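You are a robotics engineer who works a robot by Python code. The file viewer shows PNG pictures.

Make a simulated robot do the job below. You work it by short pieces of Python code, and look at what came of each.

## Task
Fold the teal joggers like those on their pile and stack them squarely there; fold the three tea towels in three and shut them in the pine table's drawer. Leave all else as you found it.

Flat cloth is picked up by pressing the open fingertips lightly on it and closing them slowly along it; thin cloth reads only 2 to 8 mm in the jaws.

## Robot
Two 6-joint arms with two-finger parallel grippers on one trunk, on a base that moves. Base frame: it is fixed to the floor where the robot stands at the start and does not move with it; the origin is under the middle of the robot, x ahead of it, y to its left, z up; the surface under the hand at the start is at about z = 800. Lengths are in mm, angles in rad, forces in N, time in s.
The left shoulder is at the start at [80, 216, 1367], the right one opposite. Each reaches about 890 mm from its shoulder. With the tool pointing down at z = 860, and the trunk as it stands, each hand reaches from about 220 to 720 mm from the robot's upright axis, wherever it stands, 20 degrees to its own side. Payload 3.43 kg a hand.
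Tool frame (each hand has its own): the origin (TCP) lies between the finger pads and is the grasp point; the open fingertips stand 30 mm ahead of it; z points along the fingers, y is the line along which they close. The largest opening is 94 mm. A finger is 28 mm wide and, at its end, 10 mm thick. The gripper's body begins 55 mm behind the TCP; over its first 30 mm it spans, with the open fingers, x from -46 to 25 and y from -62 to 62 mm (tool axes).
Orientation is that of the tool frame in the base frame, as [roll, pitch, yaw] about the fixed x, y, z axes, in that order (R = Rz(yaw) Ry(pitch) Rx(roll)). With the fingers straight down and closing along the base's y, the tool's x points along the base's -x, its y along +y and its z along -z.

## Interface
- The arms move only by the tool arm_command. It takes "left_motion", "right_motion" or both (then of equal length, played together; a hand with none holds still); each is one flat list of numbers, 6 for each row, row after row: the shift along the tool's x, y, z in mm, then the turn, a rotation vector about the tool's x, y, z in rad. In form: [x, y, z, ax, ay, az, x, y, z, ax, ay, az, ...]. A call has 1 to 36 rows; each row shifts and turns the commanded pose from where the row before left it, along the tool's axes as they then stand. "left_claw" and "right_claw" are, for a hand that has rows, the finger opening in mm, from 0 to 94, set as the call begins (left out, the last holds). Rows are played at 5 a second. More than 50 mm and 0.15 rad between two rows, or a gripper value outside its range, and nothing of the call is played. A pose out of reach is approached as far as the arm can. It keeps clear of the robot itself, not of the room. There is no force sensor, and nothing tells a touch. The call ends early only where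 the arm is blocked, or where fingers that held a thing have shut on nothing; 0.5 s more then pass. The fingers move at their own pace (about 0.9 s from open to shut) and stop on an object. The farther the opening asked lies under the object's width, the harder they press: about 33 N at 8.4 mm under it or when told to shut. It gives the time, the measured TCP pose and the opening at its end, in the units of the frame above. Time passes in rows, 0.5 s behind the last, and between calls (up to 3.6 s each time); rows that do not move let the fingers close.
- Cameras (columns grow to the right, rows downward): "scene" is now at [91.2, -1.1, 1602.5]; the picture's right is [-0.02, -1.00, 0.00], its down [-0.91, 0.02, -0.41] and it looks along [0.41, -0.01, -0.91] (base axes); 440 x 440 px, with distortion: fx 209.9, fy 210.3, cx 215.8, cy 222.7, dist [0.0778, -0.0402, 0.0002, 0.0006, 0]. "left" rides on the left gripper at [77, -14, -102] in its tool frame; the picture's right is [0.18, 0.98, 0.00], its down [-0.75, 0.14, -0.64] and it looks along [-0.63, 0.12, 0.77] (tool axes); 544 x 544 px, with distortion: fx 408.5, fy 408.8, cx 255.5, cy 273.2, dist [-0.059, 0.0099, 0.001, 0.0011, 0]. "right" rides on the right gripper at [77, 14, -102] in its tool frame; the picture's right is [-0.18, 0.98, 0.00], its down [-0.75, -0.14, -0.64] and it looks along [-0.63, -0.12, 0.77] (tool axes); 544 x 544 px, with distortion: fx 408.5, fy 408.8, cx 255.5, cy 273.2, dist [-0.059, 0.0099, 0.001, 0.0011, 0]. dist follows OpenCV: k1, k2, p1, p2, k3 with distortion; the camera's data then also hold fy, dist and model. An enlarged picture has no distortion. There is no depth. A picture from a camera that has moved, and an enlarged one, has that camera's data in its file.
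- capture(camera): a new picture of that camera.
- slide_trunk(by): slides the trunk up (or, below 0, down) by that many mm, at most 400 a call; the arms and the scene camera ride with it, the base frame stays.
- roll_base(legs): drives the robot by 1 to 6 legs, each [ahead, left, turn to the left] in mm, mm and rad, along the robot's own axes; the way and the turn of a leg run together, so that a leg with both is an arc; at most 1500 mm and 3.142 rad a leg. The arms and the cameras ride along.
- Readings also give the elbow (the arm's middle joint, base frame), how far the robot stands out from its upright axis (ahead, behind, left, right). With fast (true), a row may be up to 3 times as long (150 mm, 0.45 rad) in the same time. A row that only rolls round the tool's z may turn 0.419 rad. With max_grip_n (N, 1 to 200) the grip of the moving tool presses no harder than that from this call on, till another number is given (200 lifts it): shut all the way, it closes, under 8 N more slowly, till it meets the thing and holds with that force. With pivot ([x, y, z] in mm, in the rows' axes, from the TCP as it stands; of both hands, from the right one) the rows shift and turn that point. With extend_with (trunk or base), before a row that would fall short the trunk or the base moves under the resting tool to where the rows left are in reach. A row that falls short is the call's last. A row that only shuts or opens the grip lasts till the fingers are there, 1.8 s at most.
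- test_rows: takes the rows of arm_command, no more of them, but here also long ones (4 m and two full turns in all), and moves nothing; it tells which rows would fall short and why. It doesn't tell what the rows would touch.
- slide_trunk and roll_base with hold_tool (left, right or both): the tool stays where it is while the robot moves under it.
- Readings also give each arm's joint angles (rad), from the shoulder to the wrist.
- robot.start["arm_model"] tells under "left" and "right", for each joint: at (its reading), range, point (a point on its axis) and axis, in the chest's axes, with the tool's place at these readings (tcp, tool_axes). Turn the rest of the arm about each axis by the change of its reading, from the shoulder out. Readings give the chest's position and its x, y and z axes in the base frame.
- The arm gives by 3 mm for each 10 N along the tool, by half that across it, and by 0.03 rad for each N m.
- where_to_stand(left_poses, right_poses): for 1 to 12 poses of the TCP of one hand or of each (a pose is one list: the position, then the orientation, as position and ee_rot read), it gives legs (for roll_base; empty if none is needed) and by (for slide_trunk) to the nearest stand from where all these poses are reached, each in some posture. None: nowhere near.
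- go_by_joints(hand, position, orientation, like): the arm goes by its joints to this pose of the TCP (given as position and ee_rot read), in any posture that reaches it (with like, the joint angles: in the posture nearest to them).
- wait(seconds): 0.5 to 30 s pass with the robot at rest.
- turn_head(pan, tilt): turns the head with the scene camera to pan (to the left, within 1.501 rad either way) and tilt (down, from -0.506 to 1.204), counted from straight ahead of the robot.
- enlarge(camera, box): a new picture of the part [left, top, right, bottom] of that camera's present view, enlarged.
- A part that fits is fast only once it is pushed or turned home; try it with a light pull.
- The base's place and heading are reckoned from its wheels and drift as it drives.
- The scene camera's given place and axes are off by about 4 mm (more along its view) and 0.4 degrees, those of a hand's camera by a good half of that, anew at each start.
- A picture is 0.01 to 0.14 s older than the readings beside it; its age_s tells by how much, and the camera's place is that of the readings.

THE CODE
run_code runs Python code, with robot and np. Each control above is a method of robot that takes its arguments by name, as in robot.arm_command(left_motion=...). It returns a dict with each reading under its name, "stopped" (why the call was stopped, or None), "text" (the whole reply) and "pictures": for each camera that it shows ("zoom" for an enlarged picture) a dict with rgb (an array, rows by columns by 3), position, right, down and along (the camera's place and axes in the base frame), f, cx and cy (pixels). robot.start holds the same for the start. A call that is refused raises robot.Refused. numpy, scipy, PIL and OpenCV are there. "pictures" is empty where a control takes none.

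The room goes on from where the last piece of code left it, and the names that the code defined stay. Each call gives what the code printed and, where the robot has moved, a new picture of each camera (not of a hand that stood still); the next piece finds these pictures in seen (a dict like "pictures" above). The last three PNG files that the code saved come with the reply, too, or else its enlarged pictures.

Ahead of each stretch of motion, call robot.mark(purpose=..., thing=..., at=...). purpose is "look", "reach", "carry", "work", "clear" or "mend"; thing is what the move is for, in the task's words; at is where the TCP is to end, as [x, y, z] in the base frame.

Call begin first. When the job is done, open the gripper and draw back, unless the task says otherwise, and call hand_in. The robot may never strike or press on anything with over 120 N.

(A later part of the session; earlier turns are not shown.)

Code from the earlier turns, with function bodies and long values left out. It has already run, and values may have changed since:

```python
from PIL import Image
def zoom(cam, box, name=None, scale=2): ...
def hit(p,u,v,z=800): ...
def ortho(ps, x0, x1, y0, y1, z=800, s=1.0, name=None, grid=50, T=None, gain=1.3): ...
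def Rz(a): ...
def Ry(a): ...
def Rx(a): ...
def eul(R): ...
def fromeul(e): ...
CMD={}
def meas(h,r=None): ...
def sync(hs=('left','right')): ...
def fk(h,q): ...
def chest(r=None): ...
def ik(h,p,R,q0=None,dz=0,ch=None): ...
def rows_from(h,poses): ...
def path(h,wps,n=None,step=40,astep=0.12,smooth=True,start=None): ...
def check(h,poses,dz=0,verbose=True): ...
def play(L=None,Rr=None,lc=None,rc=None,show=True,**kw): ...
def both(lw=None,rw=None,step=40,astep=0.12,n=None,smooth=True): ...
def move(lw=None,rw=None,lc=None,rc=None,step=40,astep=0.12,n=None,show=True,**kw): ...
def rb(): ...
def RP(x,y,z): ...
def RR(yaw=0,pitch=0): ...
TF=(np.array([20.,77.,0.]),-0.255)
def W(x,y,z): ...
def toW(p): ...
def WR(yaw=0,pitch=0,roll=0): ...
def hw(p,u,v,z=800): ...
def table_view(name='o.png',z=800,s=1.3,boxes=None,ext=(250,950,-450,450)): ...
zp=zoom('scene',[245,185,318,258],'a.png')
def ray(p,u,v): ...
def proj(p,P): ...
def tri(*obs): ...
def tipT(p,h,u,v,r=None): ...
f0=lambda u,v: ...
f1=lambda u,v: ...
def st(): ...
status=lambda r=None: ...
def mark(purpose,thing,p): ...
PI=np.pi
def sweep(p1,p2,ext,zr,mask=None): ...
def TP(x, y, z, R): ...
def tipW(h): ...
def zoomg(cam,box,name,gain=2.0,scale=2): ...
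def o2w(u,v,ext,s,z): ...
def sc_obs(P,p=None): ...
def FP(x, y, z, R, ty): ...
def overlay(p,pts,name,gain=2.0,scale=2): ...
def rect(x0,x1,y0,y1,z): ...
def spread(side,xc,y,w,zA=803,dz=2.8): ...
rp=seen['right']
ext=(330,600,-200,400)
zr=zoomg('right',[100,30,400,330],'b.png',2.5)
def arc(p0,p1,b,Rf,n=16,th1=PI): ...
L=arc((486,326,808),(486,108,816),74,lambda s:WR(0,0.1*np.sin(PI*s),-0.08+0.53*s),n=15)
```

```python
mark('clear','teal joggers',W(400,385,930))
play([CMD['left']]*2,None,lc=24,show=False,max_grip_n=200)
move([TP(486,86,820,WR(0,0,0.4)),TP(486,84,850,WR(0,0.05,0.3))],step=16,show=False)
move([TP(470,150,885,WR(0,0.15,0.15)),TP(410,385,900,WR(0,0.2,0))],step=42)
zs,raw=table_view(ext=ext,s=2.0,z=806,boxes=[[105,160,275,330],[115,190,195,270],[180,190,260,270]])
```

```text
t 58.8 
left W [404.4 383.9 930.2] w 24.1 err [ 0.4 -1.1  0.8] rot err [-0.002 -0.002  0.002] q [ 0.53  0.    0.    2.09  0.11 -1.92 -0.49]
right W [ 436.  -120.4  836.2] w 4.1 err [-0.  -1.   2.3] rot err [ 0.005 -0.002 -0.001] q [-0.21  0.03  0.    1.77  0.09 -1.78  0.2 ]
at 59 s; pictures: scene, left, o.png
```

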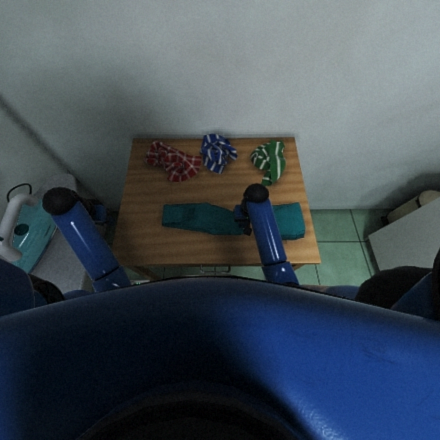

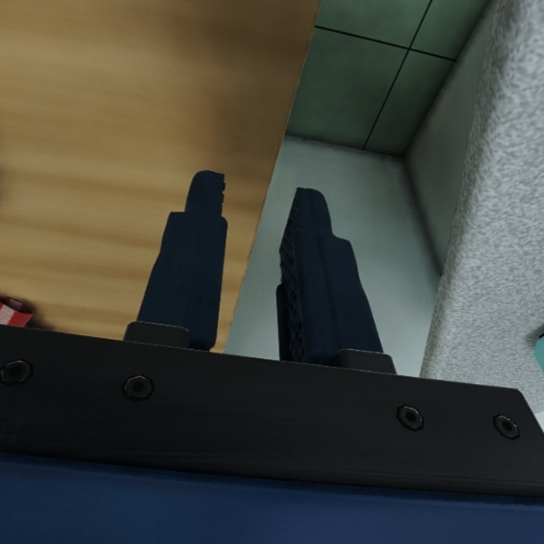

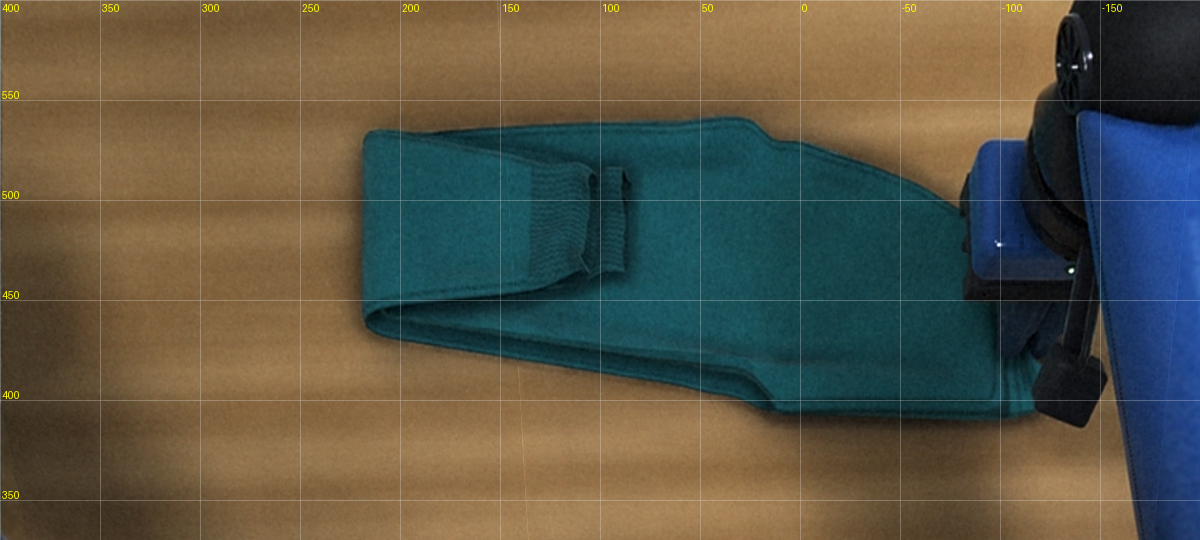

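```python
Q=arc((436,-117,804),(436,207,828),122,lambda s:WR(0.04*(1-2*s),0.22*np.sin(PI*s),0.08-0.42*s),n=20)
print(check('right',Q))
if check('right',Q)[0]<3:
    mark('work','teal joggers',Q[-1][0])
    play(None,Q,rc=0,max_grip_n=20)
    zs,raw=table_view(ext=ext,s=2.0,z=806,boxes=[[105,160,275,330],[115,190,195,270],[180,190,260,270]])
```

```text
unreachable right 8 [438. -21. 961.] 4.1 [-0.67  0.18  0.    1.96 -0.23 -2.01  0.55]
  unreachable right 9 [448.  16. 967.] 7.3 [-0.76  0.25  0.    1.87 -0.28 -2.01  0.61]
  unreachable right 10 [458.  53. 966.] 7.0 [-0.83  0.34  0.    1.74 -0.3  -2.01  0.68]
  unreachable right 11 [467.  87. 959.] 2.7 [-0.88  0.43  0.    1.59 -0.3  -2.01  0.74]
  unreachable right 19 [497. 177. 856.] 5.4 [-0.95  0.99  0.    0.22 -0.19 -1.47  1.04]
(np.float64(7.293806846388745), array([-0.9480842 ,  0.99157292,  0.        ,  0.21772175, -0.19426129,
       -1.47266688,  1.03628606]))
  unreachable right 8 [438. -21. 961.] 4.1 [-0.67  0.18  0.    1.96 -0.23 -2.01  0.55]
  unreachable right 9 [448.  16. 967.] 7.3 [-0.76  0.25  0.    1.87 -0.28 -2.01  0.61]
  unreachable right 10 [458.  53. 966.] 7.0 [-0.83  0.34  0.    1.74 -0.3  -2.01  0.68]
  unreachable right 11 [467.  87. 959.] 2.7 [-0.88  0.43  0.    1.59 -0.3  -2.01  0.74]
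  unreachable right 19 [497. 177. 856.] 5.4 [-0.95  0.99  0.    0.22 -0.19 -1.47  1.04]
at 59 s; pictures: none, as the robot has not moved
```

```python
Q=arc((436,-117,804),(436,207,828),114,lambda s:WR(0.04*(1-2*s),0.25*np.sin(PI*s),0.08-0.35*s),n=20)
print(check('right',Q))
if check('right',Q)[0]<3:
    mark('work','teal joggers',Q[-1][0])
    play(None,Q,rc=0,max_grip_n=20)
    zs,raw=table_view(ext=ext,s=2.0,z=806,boxes=[[105,160,275,330],[115,190,195,270],[180,190,260,270]])
```

```text
(np.float64(1.210557467716113e-11), array([-0.93325334,  0.86800308,  0.        ,  0.48005668, -0.15808843,
       -1.56808686,  0.99635995]))
t 63.2 
left W [404.7 383.9 929.8] w 24.1 err [ 0.7 -1.1  0.4] rot err [-0.002 -0.002  0.002] q [ 0.53  0.    0.    2.09  0.11 -1.92 -0.48]
right W [435.7 214.2 858.3] w 3.4 err [-0.3 -0.8  1.4] rot err [ 0.002 -0.002  0.002] q [-0.93  0.84  0.    0.54 -0.16 -1.6   0.99]
at 63 s; pictures: scene, right, o.png
```

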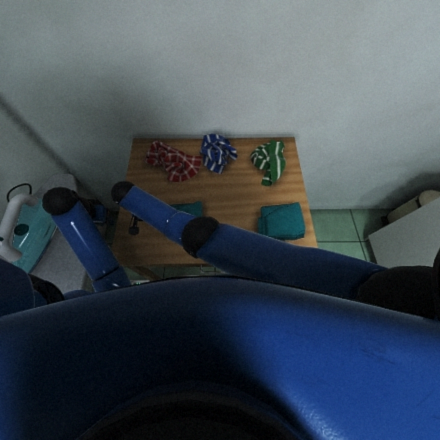

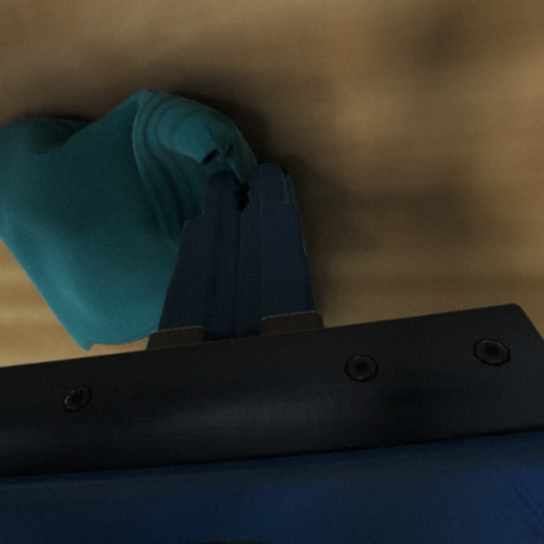

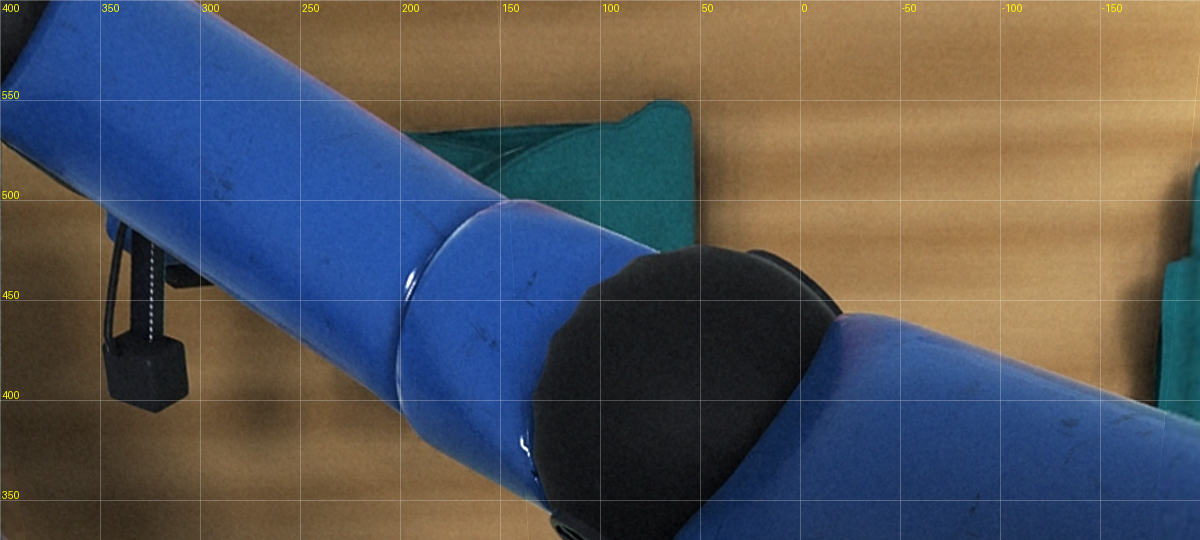

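```python
zr=zoomg('right',[0,50,340,390],'b.png',2.5)
print(hw(zr,470/2,130/2,825),hw(zr,640/2,340/2,840),hw(zr,430/2,250/2,830),hw(zr,600/2,600/2,825))
```

```text
[388.3 175.  825. ] [407.2 194.9 840. ] [398.5 167.6 830. ] [450.8 167.4 825. ]
at 63 s; pictures: b.png
```

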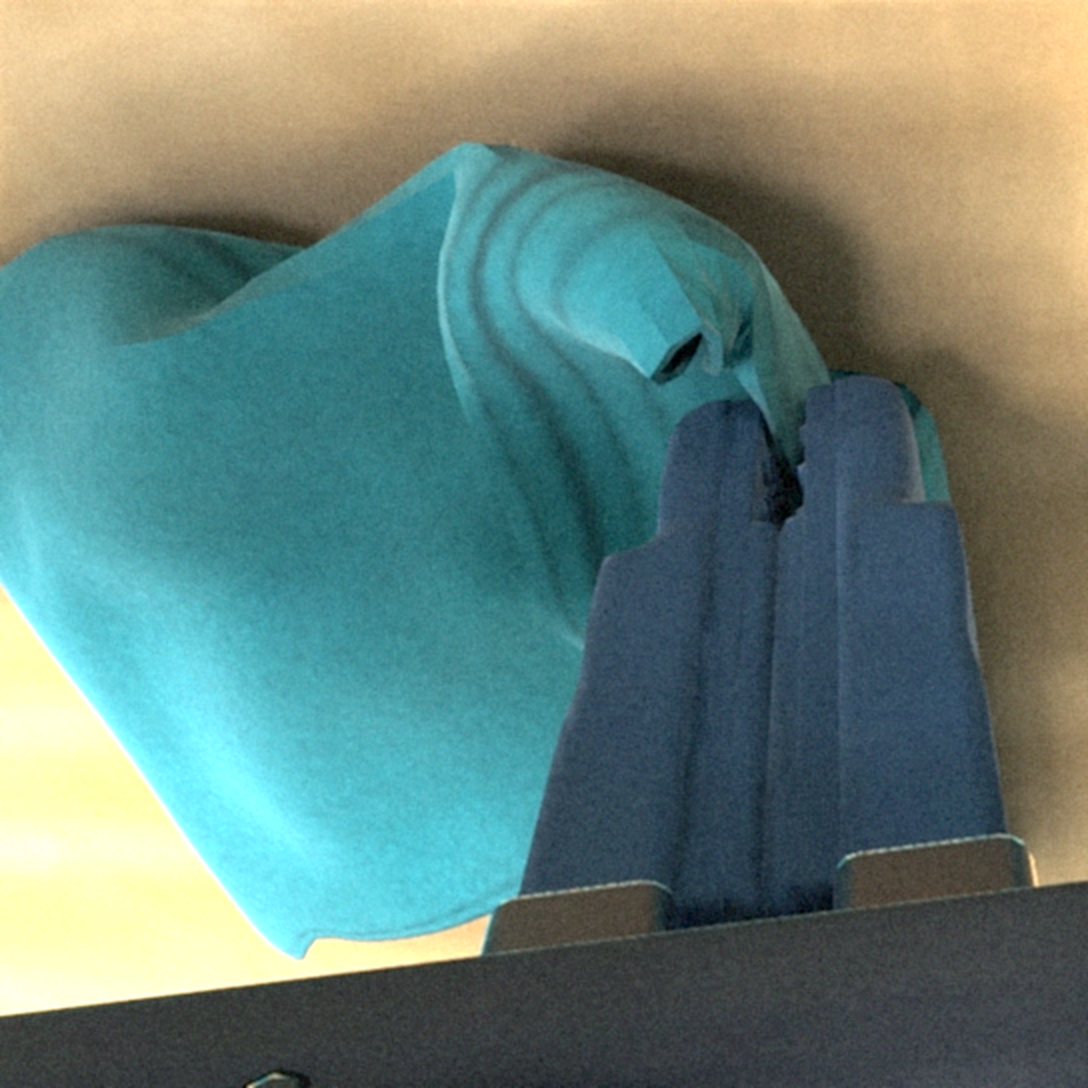

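```python
mark('clear','teal joggers',W(450,40,890))
play(None,[CMD['right']]*2,rc=22,show=False,max_grip_n=200)
move(None,[TP(436,240,827,WR(0,0,-0.1)),TP(436,243,862,WR(0,0.03,0))],step=14,show=False)
move(None,[TP(445,200,880,WR(0,0.1,0)),TP(465,35,865,WR(0,0.05,0))],step=42,rc=50)
zs,raw=table_view(ext=(330,600,-400,300),s=1.8,z=820,boxes=[[105,160,325,380],[140,185,220,265],[240,185,320,265]])
```

```text
t 72.4 
left W [404.1 384.1 930.1] w 24.1 err [ 0.  -0.9  0.7] rot err [-0.001 -0.002  0.002] q [ 0.53  0.    0.    2.09  0.11 -1.92 -0.49]
right W [462.3  33.5 895.5] w 50.6 err [-1.2 -1.5  0.5] rot err [ 0.004 -0.005  0.003] q [-0.58  0.28  0.    1.64 -0.03 -1.87  0.58]
at 72 s; pictures: scene, right, o.png
```

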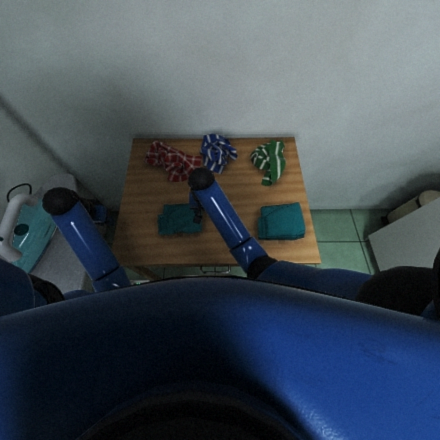

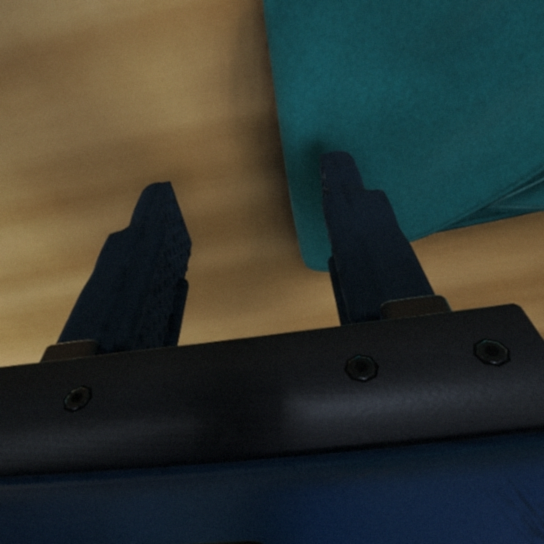

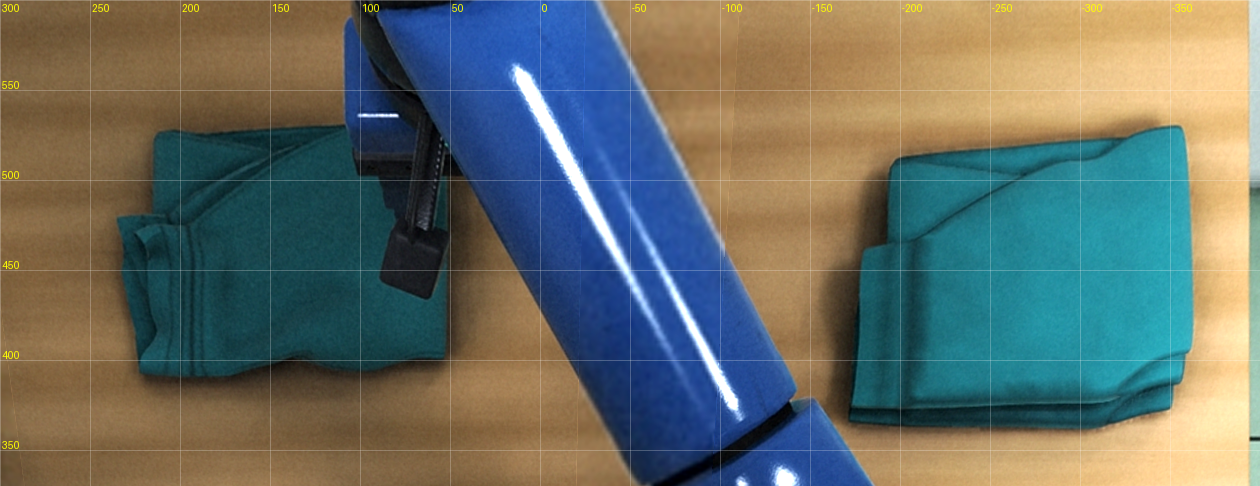

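```python
mark('reach','teal joggers',W(454,210,865))
move([TP(440,290,880,WR(0,0.1,-0.15)),TP(454,208,842,WR(0,0,-0.24))],[TP(466,52,842,WR(0,0,0.2))],lc=52,rc=44)
zl=zoomg('left',[0,0,420,420],'a.png',2.5);zr=zoomg('right',[124,0,544,420],'b.png',2.5)
```

```text
t 74.3 
left W [454.2 214.1 871.7] w 52.0 err [ 0.2 -1.   0.6] rot err [0.007 0.002 0.002] q [ 0.12  0.08  0.    1.8   0.25 -1.91 -0.04]
right W [465.6  44.5 872.5] w 44.5 err [-0.4 -1.5  1.1] rot err [-0.     0.004 -0.002] q [-0.51  0.26  0.    1.58  0.18 -1.74  0.56]
at 74 s; pictures: scene, right, left, a.png, b.png
```

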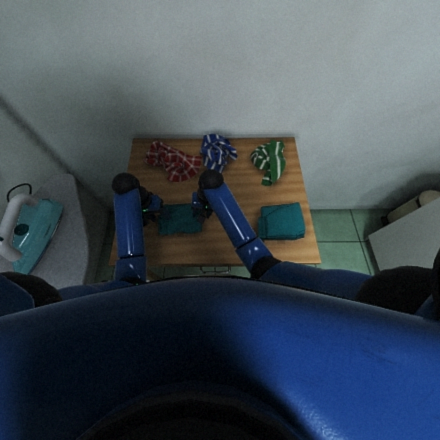

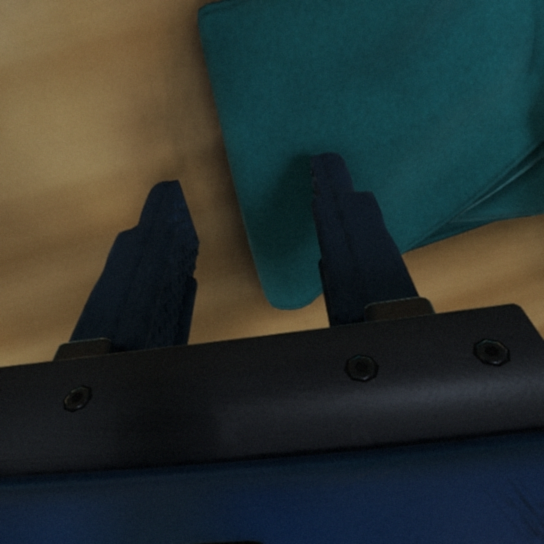

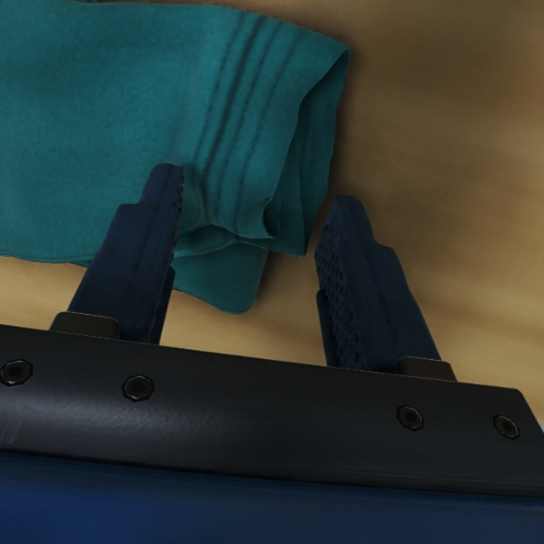

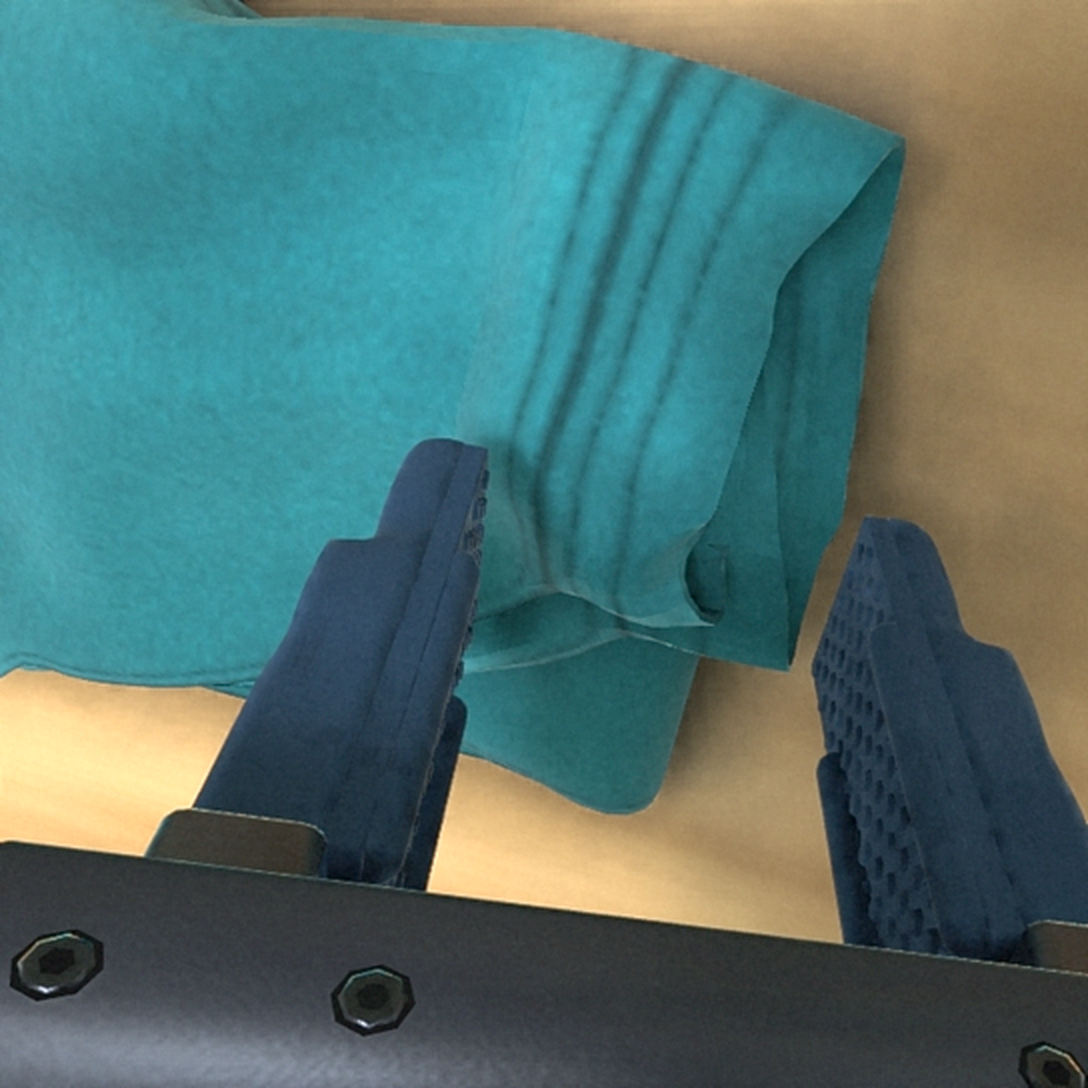

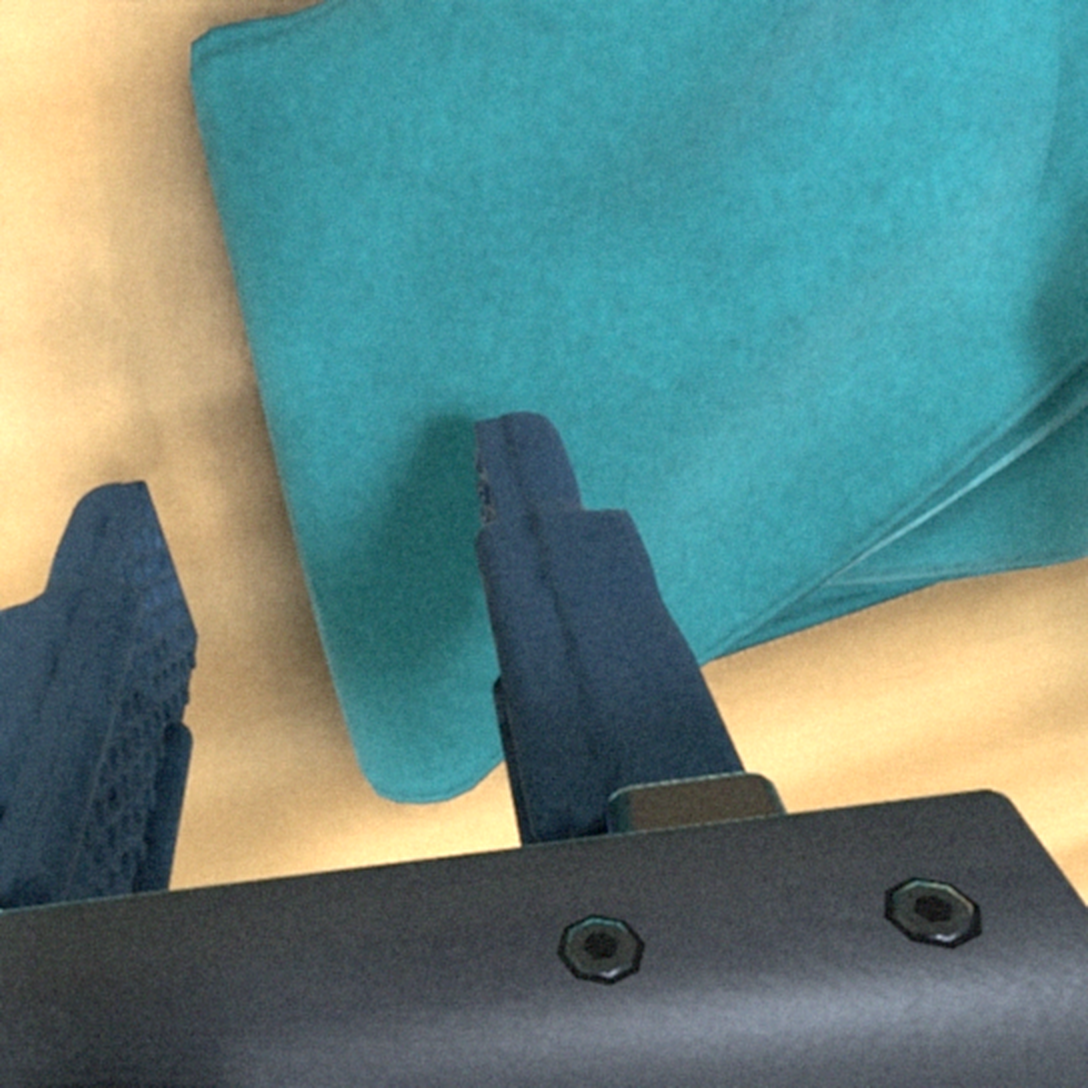

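```python
ext2=(330,600,-400,300)
zs,raw=table_view(ext=ext2,s=1.8,z=820,boxes=[[105,160,325,380],[140,185,220,265],[240,185,320,265]])
so=lambda u,v: sc_obs(o2w(u,v,ext2,1.8,820))
for z in (808,815,822):
    print(z,'waist near',hw(zl,903/2,140/2,z),'waist far',hw(zl,790/2,668/2,z),'cuff fold',hw(zl,695/2,665/2,z),hw(zl,650/2,805/2,z),'right fold',hw(zr,192/2,50/2,z),hw(zr,290/2,500/2,z),hw(zr,372/2,790/2,z))
print(tri((zl,790/2,668/2),so(118,216)), tri((zl,903/2,140/2),so(139,372)), tri((zr,192/2,50/2),so(446,356)))
```

```text
808 waist near [399.4 223.4 808. ] waist far [491.2 232.1 808. ] cuff fold [497.1 213.8 808. ] [538.3 211.9 808. ] right fold [403.7  47.9 808. ] [473.5  46.5 808. ] [549.   49.2 808. ]
815 waist near [398.5 223.4 815. ] waist far [486.3 231.7 815. ] cuff fold [492.  214.2 815. ] [531.5 212.4 815. ] right fold [403.1  47.5 815. ] [469.9  46.2 815. ] [542.3  48.8 815. ]
822 waist near [397.5 223.4 822. ] waist far [481.5 231.3 822. ] cuff fold [486.9 214.6 822. ] [524.7 212.9 822. ] right fold [402.4  47.1 822. ] [466.4  45.8 822. ] [535.7  48.3 822. ]
(array([473.8, 230.7, 832.9]), [0.2, 0.2]) (array([397.9, 224.3, 811.3]), [1.5, 1.5]) (array([402.7,  49.8, 819. ]), [2.5, 2.5])
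at 74 s; pictures: o.png
```

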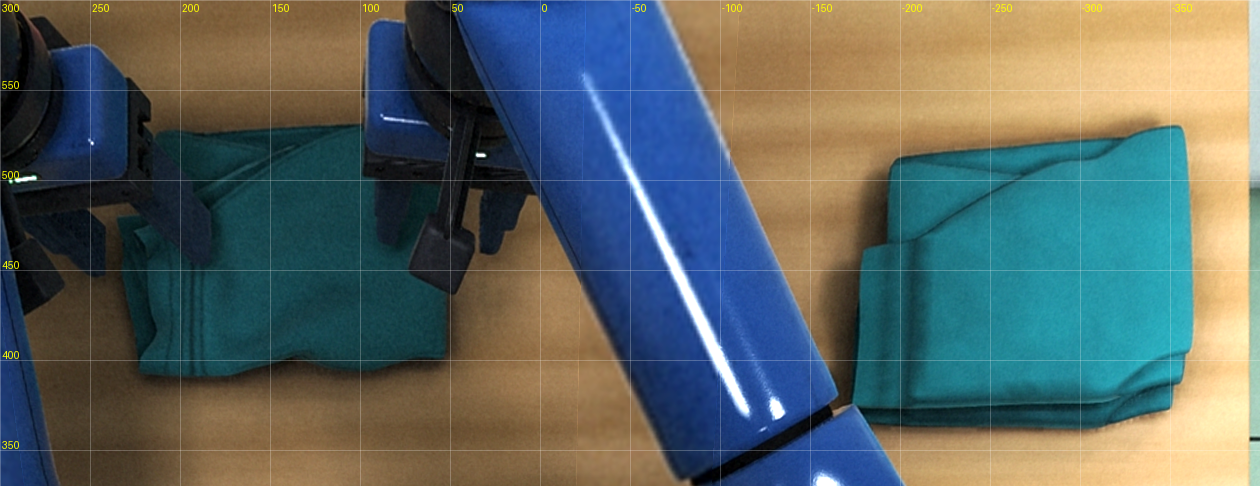

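```python
def scoop(side,x,yB,zB,w,rho,yaw=0):
    s=-1 if side=='left' else 1
    return FP(x,yB,zB,WR(yaw,0,s*rho),s*(w/2+1))
mark('reach','teal joggers',W(456,215,838))
move([scoop('left',456,184,815,52,0.235)],[scoop('right',466,76,809.5,36,0.22)],lc=52,rc=36,step=10)
n=13
L=[scoop('left',456,184,815,np.interp(i,[0,11],[52,17]),np.interp(i,[0,6,11],[0.235,0.33,0.45])) for i in range(1,n+1)]
Q=[scoop('right',466,76,809.5,np.interp(i,[0,8],[36,10]),np.interp(i,[0,4,8],[0.22,0.3,0.42])) for i in range(1,n+1)]
print(check('left',L),check('right',Q))
mark('work','teal joggers',L[-1][0])
play(L,Q,lc=0,rc=0,max_grip_n=12)
zl=zoomg('left',[40,0,440,400],'a.png',2.5);zr=zoomg('right',[104,0,504,400],'b.png',2.5)
```

```text
t 75.8 
left W [455.3 217.3 839.1] w 52.2 err [-0.7  0.   1.2] rot err [0.    0.004 0.002] q [ 0.13  0.07  0.    1.71  0.24 -1.81 -0.08]
right W [465.3  49.5 836.3] w 36.5 err [-0.7 -1.4  1.7] rot err [ 0.001 -0.002 -0.002] q [-0.52  0.25  0.    1.48  0.19 -1.61  0.54]
(np.float64(1.9037700559953857e-11), array([ 0.20247794,  0.0838267 ,  0.        ,  1.64539981,  0.45279735,
       -1.80403962, -0.11797664])) (np.float64(1.1965210041361718e-11), array([-0.45389634,  0.20786968,  0.        ,  1.48397203,  0.37519728,
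       -1.50232121,  0.46925136]))
t 78.9 
left W [455.1 205.9 839.4] w 15.5 err [-0.9  0.3  1.5] rot err [-0.002  0.     0.002] q [ 0.2   0.08  0.    1.66  0.46 -1.81 -0.11]
right W [465.8  57.3 836.9] w 7.6 err [-0.2 -0.9  2.5] rot err [ 0.005 -0.003  0.   ] q [-0.45  0.2   0.    1.5   0.38 -1.51  0.47]
at 80 s; pictures: scene, right, left, a.png, b.png
```

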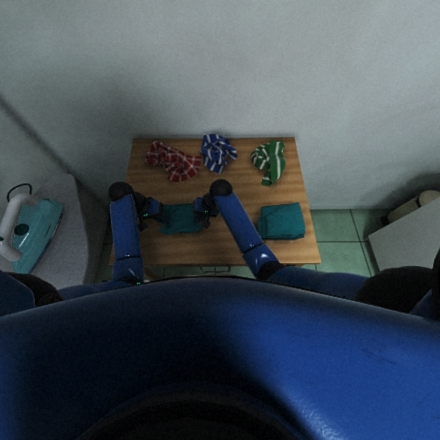

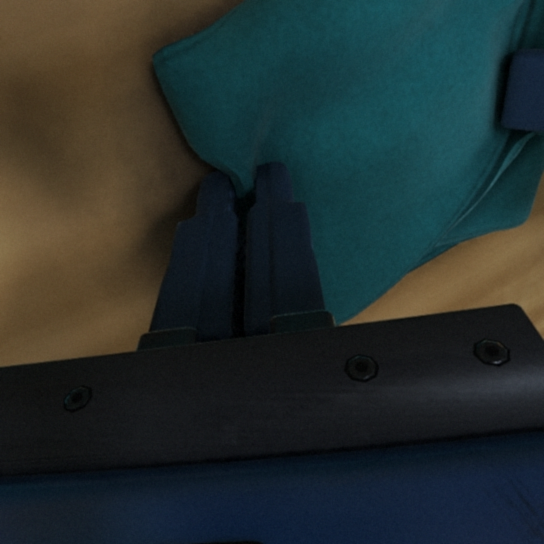

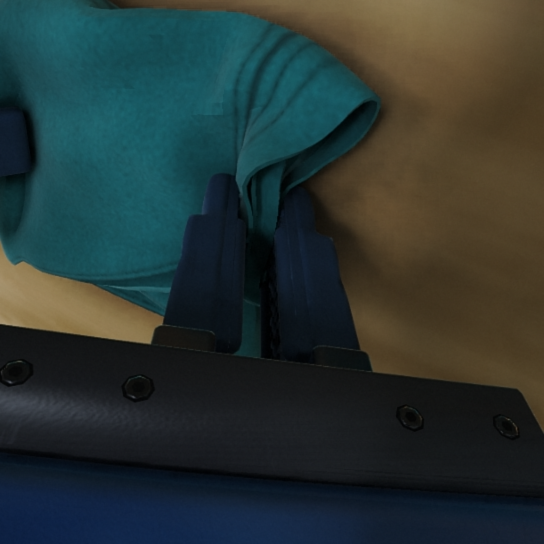

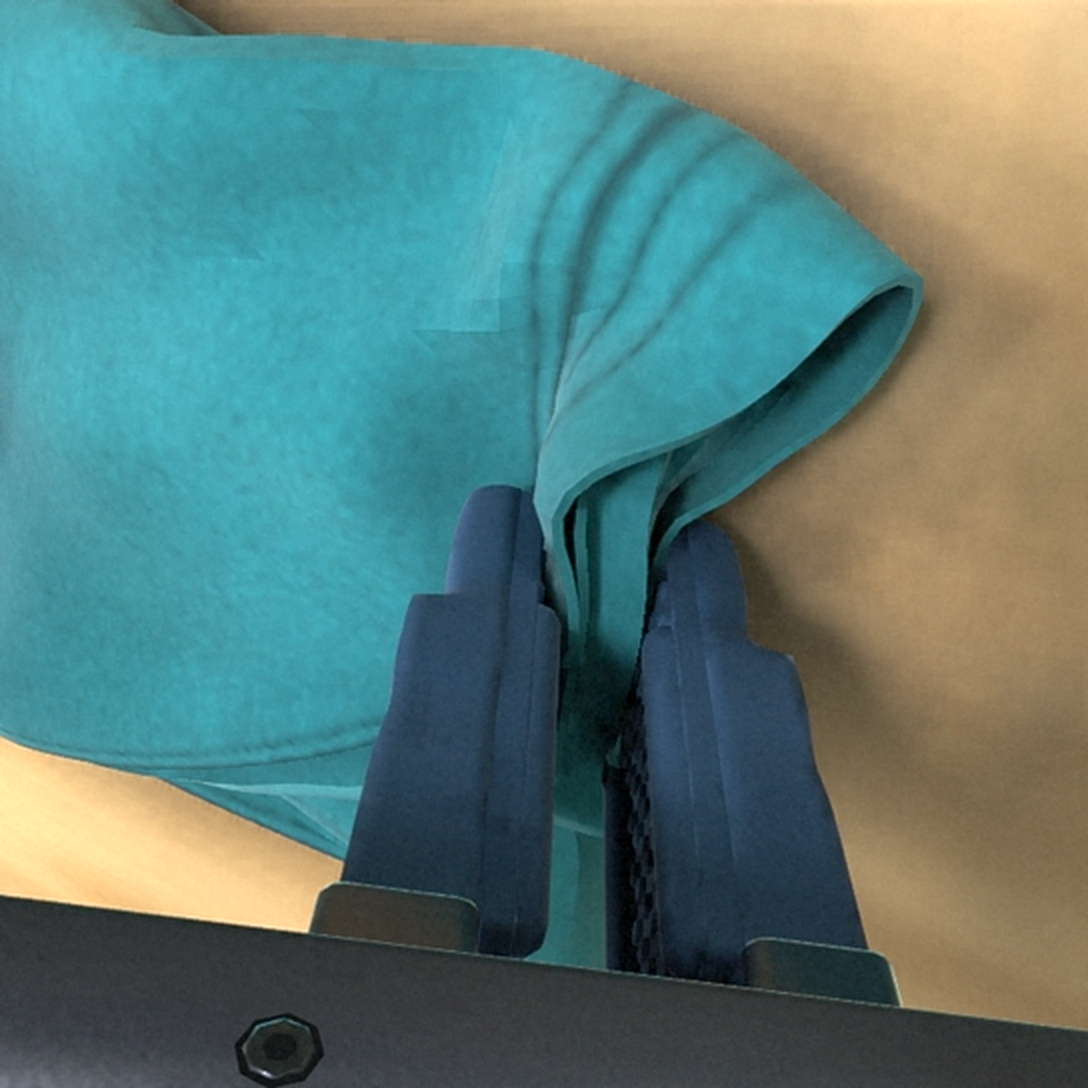

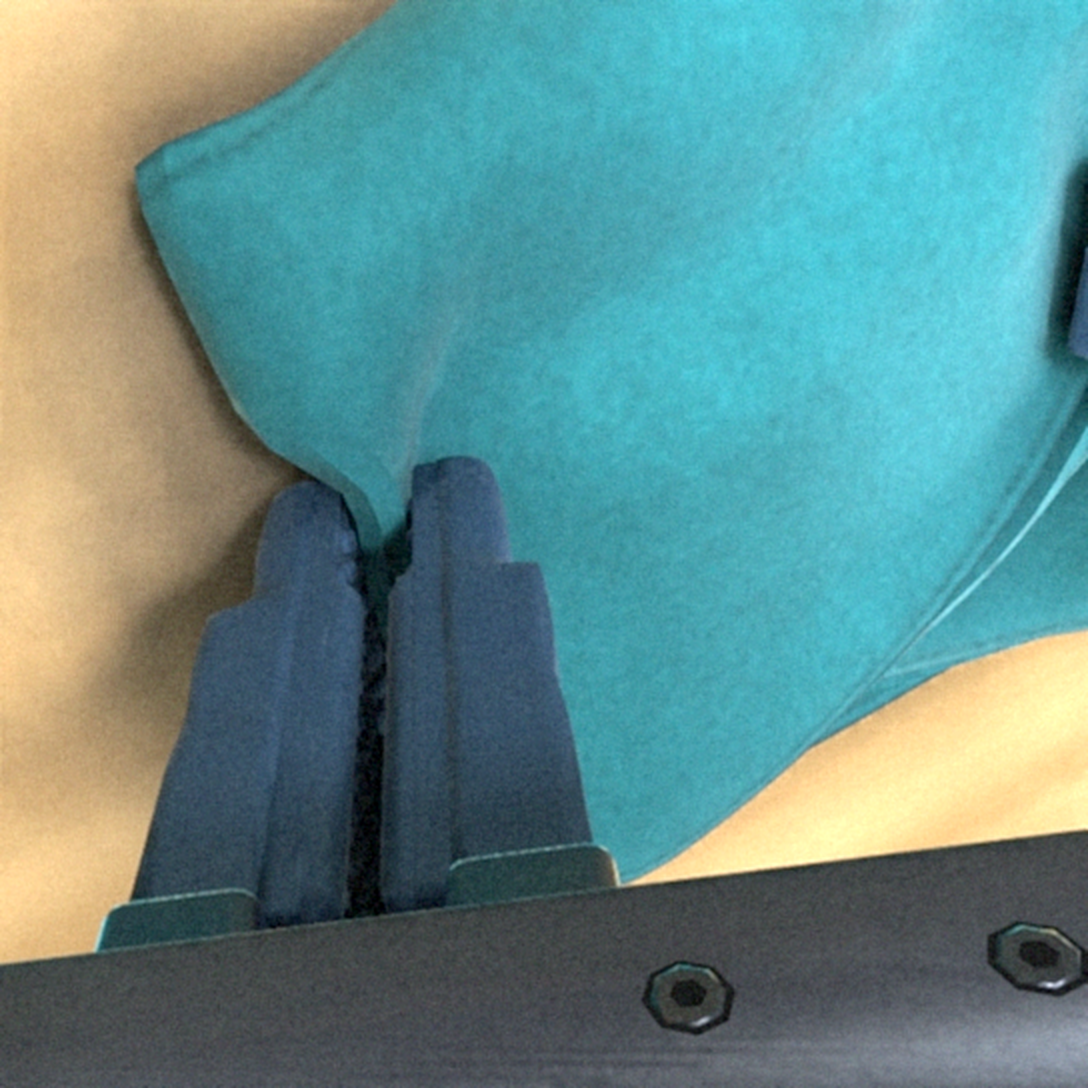

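```python
def carryP(dx,dy,dz,pit=0,sag=0):
    RLx=WR(0,pit,-0.45); RRx=WR(0,pit,0.42)
    return FP(456+dx,184+dy-sag,815+dz,RLx,-9.5), FP(466+dx,76+dy+sag,809.5+dz+min(dz,5),RRx,6)
a=carryP(0,0,25,0,2); b=carryP(-4,-60,75,0.03,5)
print(check('left',[a[0],b[0],carryP(-18,-409,80,0.0,5)[0],carryP(-18,-409,31)[0]]),check('right',[a[1],b[1],carryP(-18,-409,80,0.0,5)[1],carryP(-18,-409,31)[1]]))
```

```text
unreachable right 2 [ 366. -371.  919.] 26.1 [ 0.53  0.17  0.    1.76  0.43 -2.01 -0.34]
(np.float64(6.961329643816635e-13), array([-0.74620871,  0.38004916,  0.        ,  1.33649068,  0.33140978,
       -1.41076902,  0.73855361])) (np.float64(26.089503174489213), array([ 0.54091701,  0.20652269,  0.        ,  1.59897575,  0.39539941,
       -1.99911754, -0.40463222]))
at 80 s; pictures: none, as the robot has not moved
```

```python
def carryP(dx,dy,dz,pit=0,sag=0,rr=0.42):
    RLx=WR(0,pit,-0.45); RRx=WR(0,pit,rr)
    return FP(456+dx,184+dy-sag,815+dz,RLx,-9.5), FP(466+dx,76+dy+sag,809.5+dz+min(dz,5),RRx,6)
print(check('right',[carryP(-18,-409,75,0.12,5,0.33)[1],carryP(-18,-409,31)[1]]))
a=carryP(0,0,30,0,3); b=carryP(-4,-60,72,0.04,5,0.4); c=carryP(-9,-180,75,0.06,5,0.38)
mark('carry','teal joggers',carryP(-18,-409,31)[1][0])
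move([a[0],b[0],c[0]],[a[1],b[1],c[1]],lc=0,rc=0,max_grip_n=20,step=22)
z=zoom('scene',[170,160,320,310],'a.png')
```

```text
unreachable right 0 [ 363. -367.  916.] 2.2 [ 0.52  0.13  0.    1.86  0.39 -2.01 -0.33]
(np.float64(2.2300792422408304), array([ 0.54091701,  0.20652269,  0.        ,  1.59897575,  0.39539941,
       -1.99911754, -0.40463222]))
t 83.5 
left W [445.1  20.5 913.8] w 11.0 err [-0.1 -0.   1. ] rot err [0.001 0.002 0.002] q [-0.3   0.07  0.    1.9   0.42 -1.76  0.43]
right W [ 454.5 -117.4  915.2] w 5.9 err [-0.7 -1.8  0.1] rot err [ 0.002  0.001 -0.003] q [-0.06  0.06  0.    1.94  0.4  -1.89  0.22]
at 84 s; pictures: scene, right, left, a.png
```

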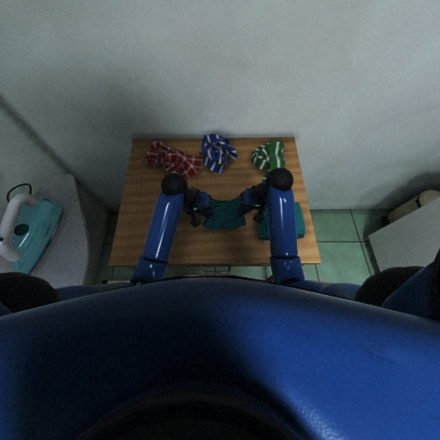

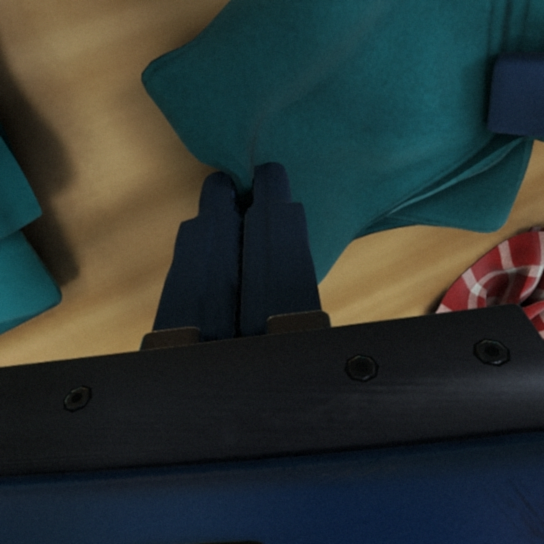

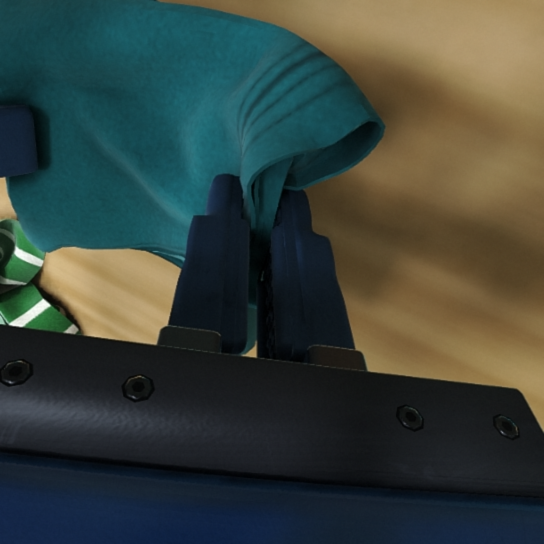

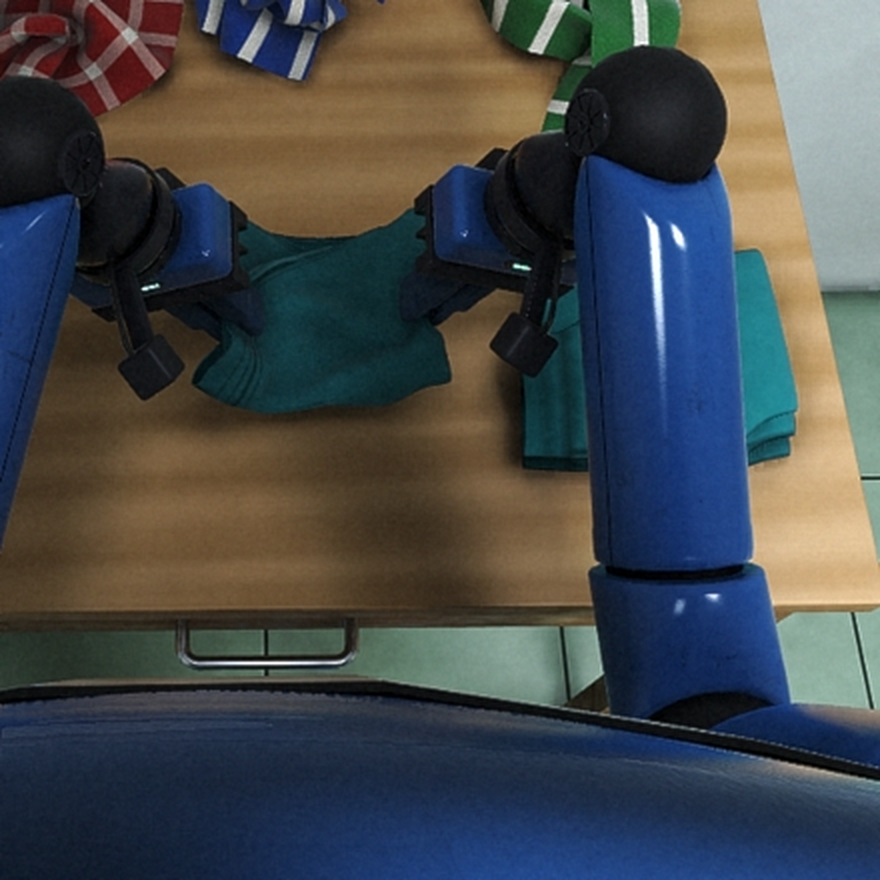

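```python
a=carryP(-16,-370,73,0.11,5,0.35); b=carryP(-18,-409,62,0.09,4,0.36); c=carryP(-18,-409,31,0,0,0.42)
c=(c[0],FP(448,-333,841.5,WR(0,0,0.42),6))
mark('carry','teal joggers',c[1][0])
move([a[0],b[0],c[0]],[a[1],b[1],c[1]],step=22)
z=zoom('scene',[220,160,330,270],'a.png')
```

```text
t 87.5 
left W [ 436.8 -204.2  879. ] w 11.9 err [-1.2 -0.8 10.1] rot err [-0.026 -0.003  0.   ] q [-0.74  0.38  0.    1.36  0.34 -1.41  0.74]
right W [ 445.9 -352.8  873.4] w 6.5 err [-2.1 -2.1  7. ] rot err [ 0.002 -0.008  0.001] q [ 0.55  0.21  0.    1.59  0.4  -2.   -0.42]
at 88 s; pictures: scene, right, left, a.png
```

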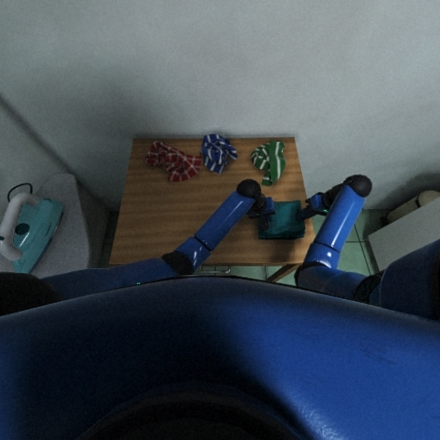

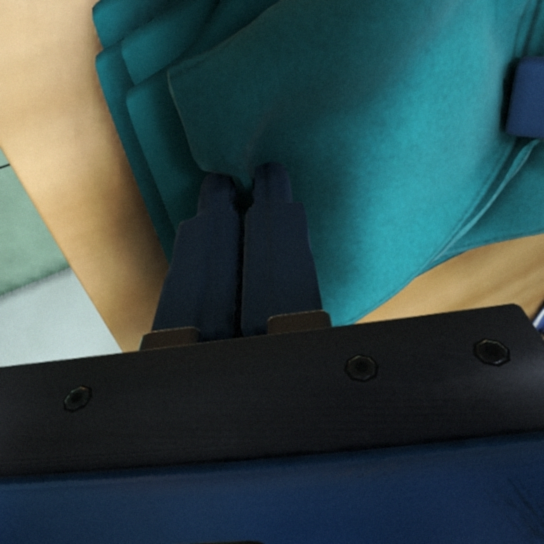

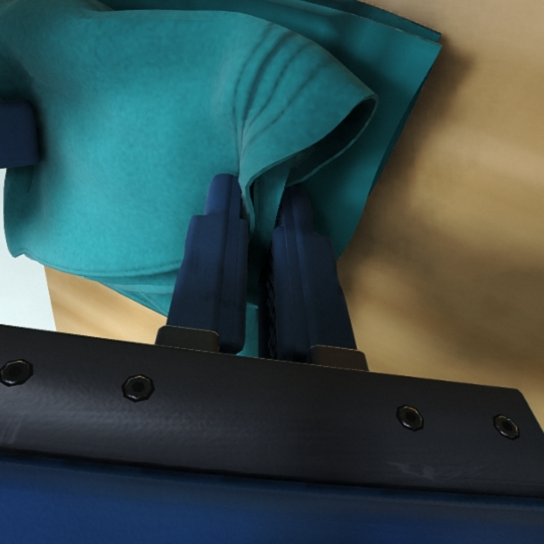

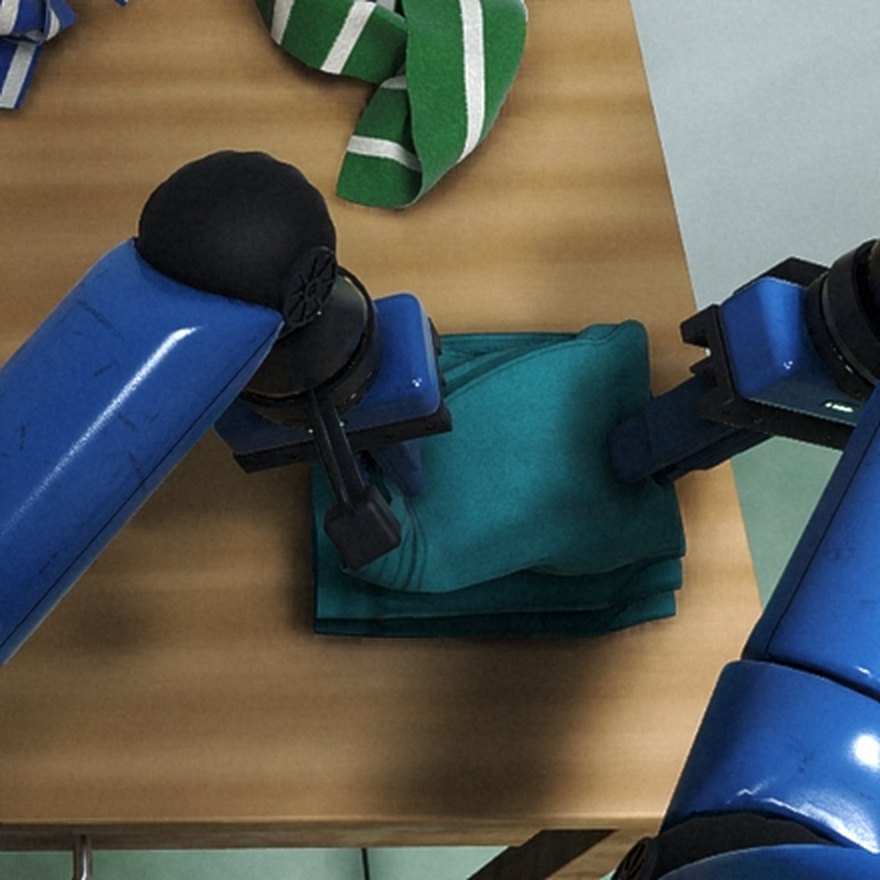

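```python
ext3=(340,560,-400,-130)
zsn=[zoom('scene',[235,180,320,265])]
a=ortho(zsn,*ext3,z=852,s=3,T=TF,name='t1.png',gain=1.5)
b=ortho([zp],*ext3,z=836,s=3,T=TF,name='t2.png',gain=1.5)
c=Image.new('RGB',(1620,660)); c.paste(Image.open('t1.png'),(0,0)); c.paste(Image.open('t2.png'),(810,0)); c.save('a.png')
import os; os.remove('t1.png'); os.remove('t2.png')
st()
```

```text
t 87.5 
left W [ 436.8 -204.2  879. ] w 11.9 err [-1.2 -0.8 10.1] rot err [-0.026 -0.003  0.   ] q [-0.74  0.38  0.    1.36  0.34 -1.41  0.74]
right W [ 445.9 -352.8  873.4] w 6.5 err [-2.1 -2.1  7. ] rot err [ 0.002 -0.008  0.001] q [ 0.55  0.21  0.    1.59  0.4  -2.   -0.42]
at 93 s; pictures: a.png
```

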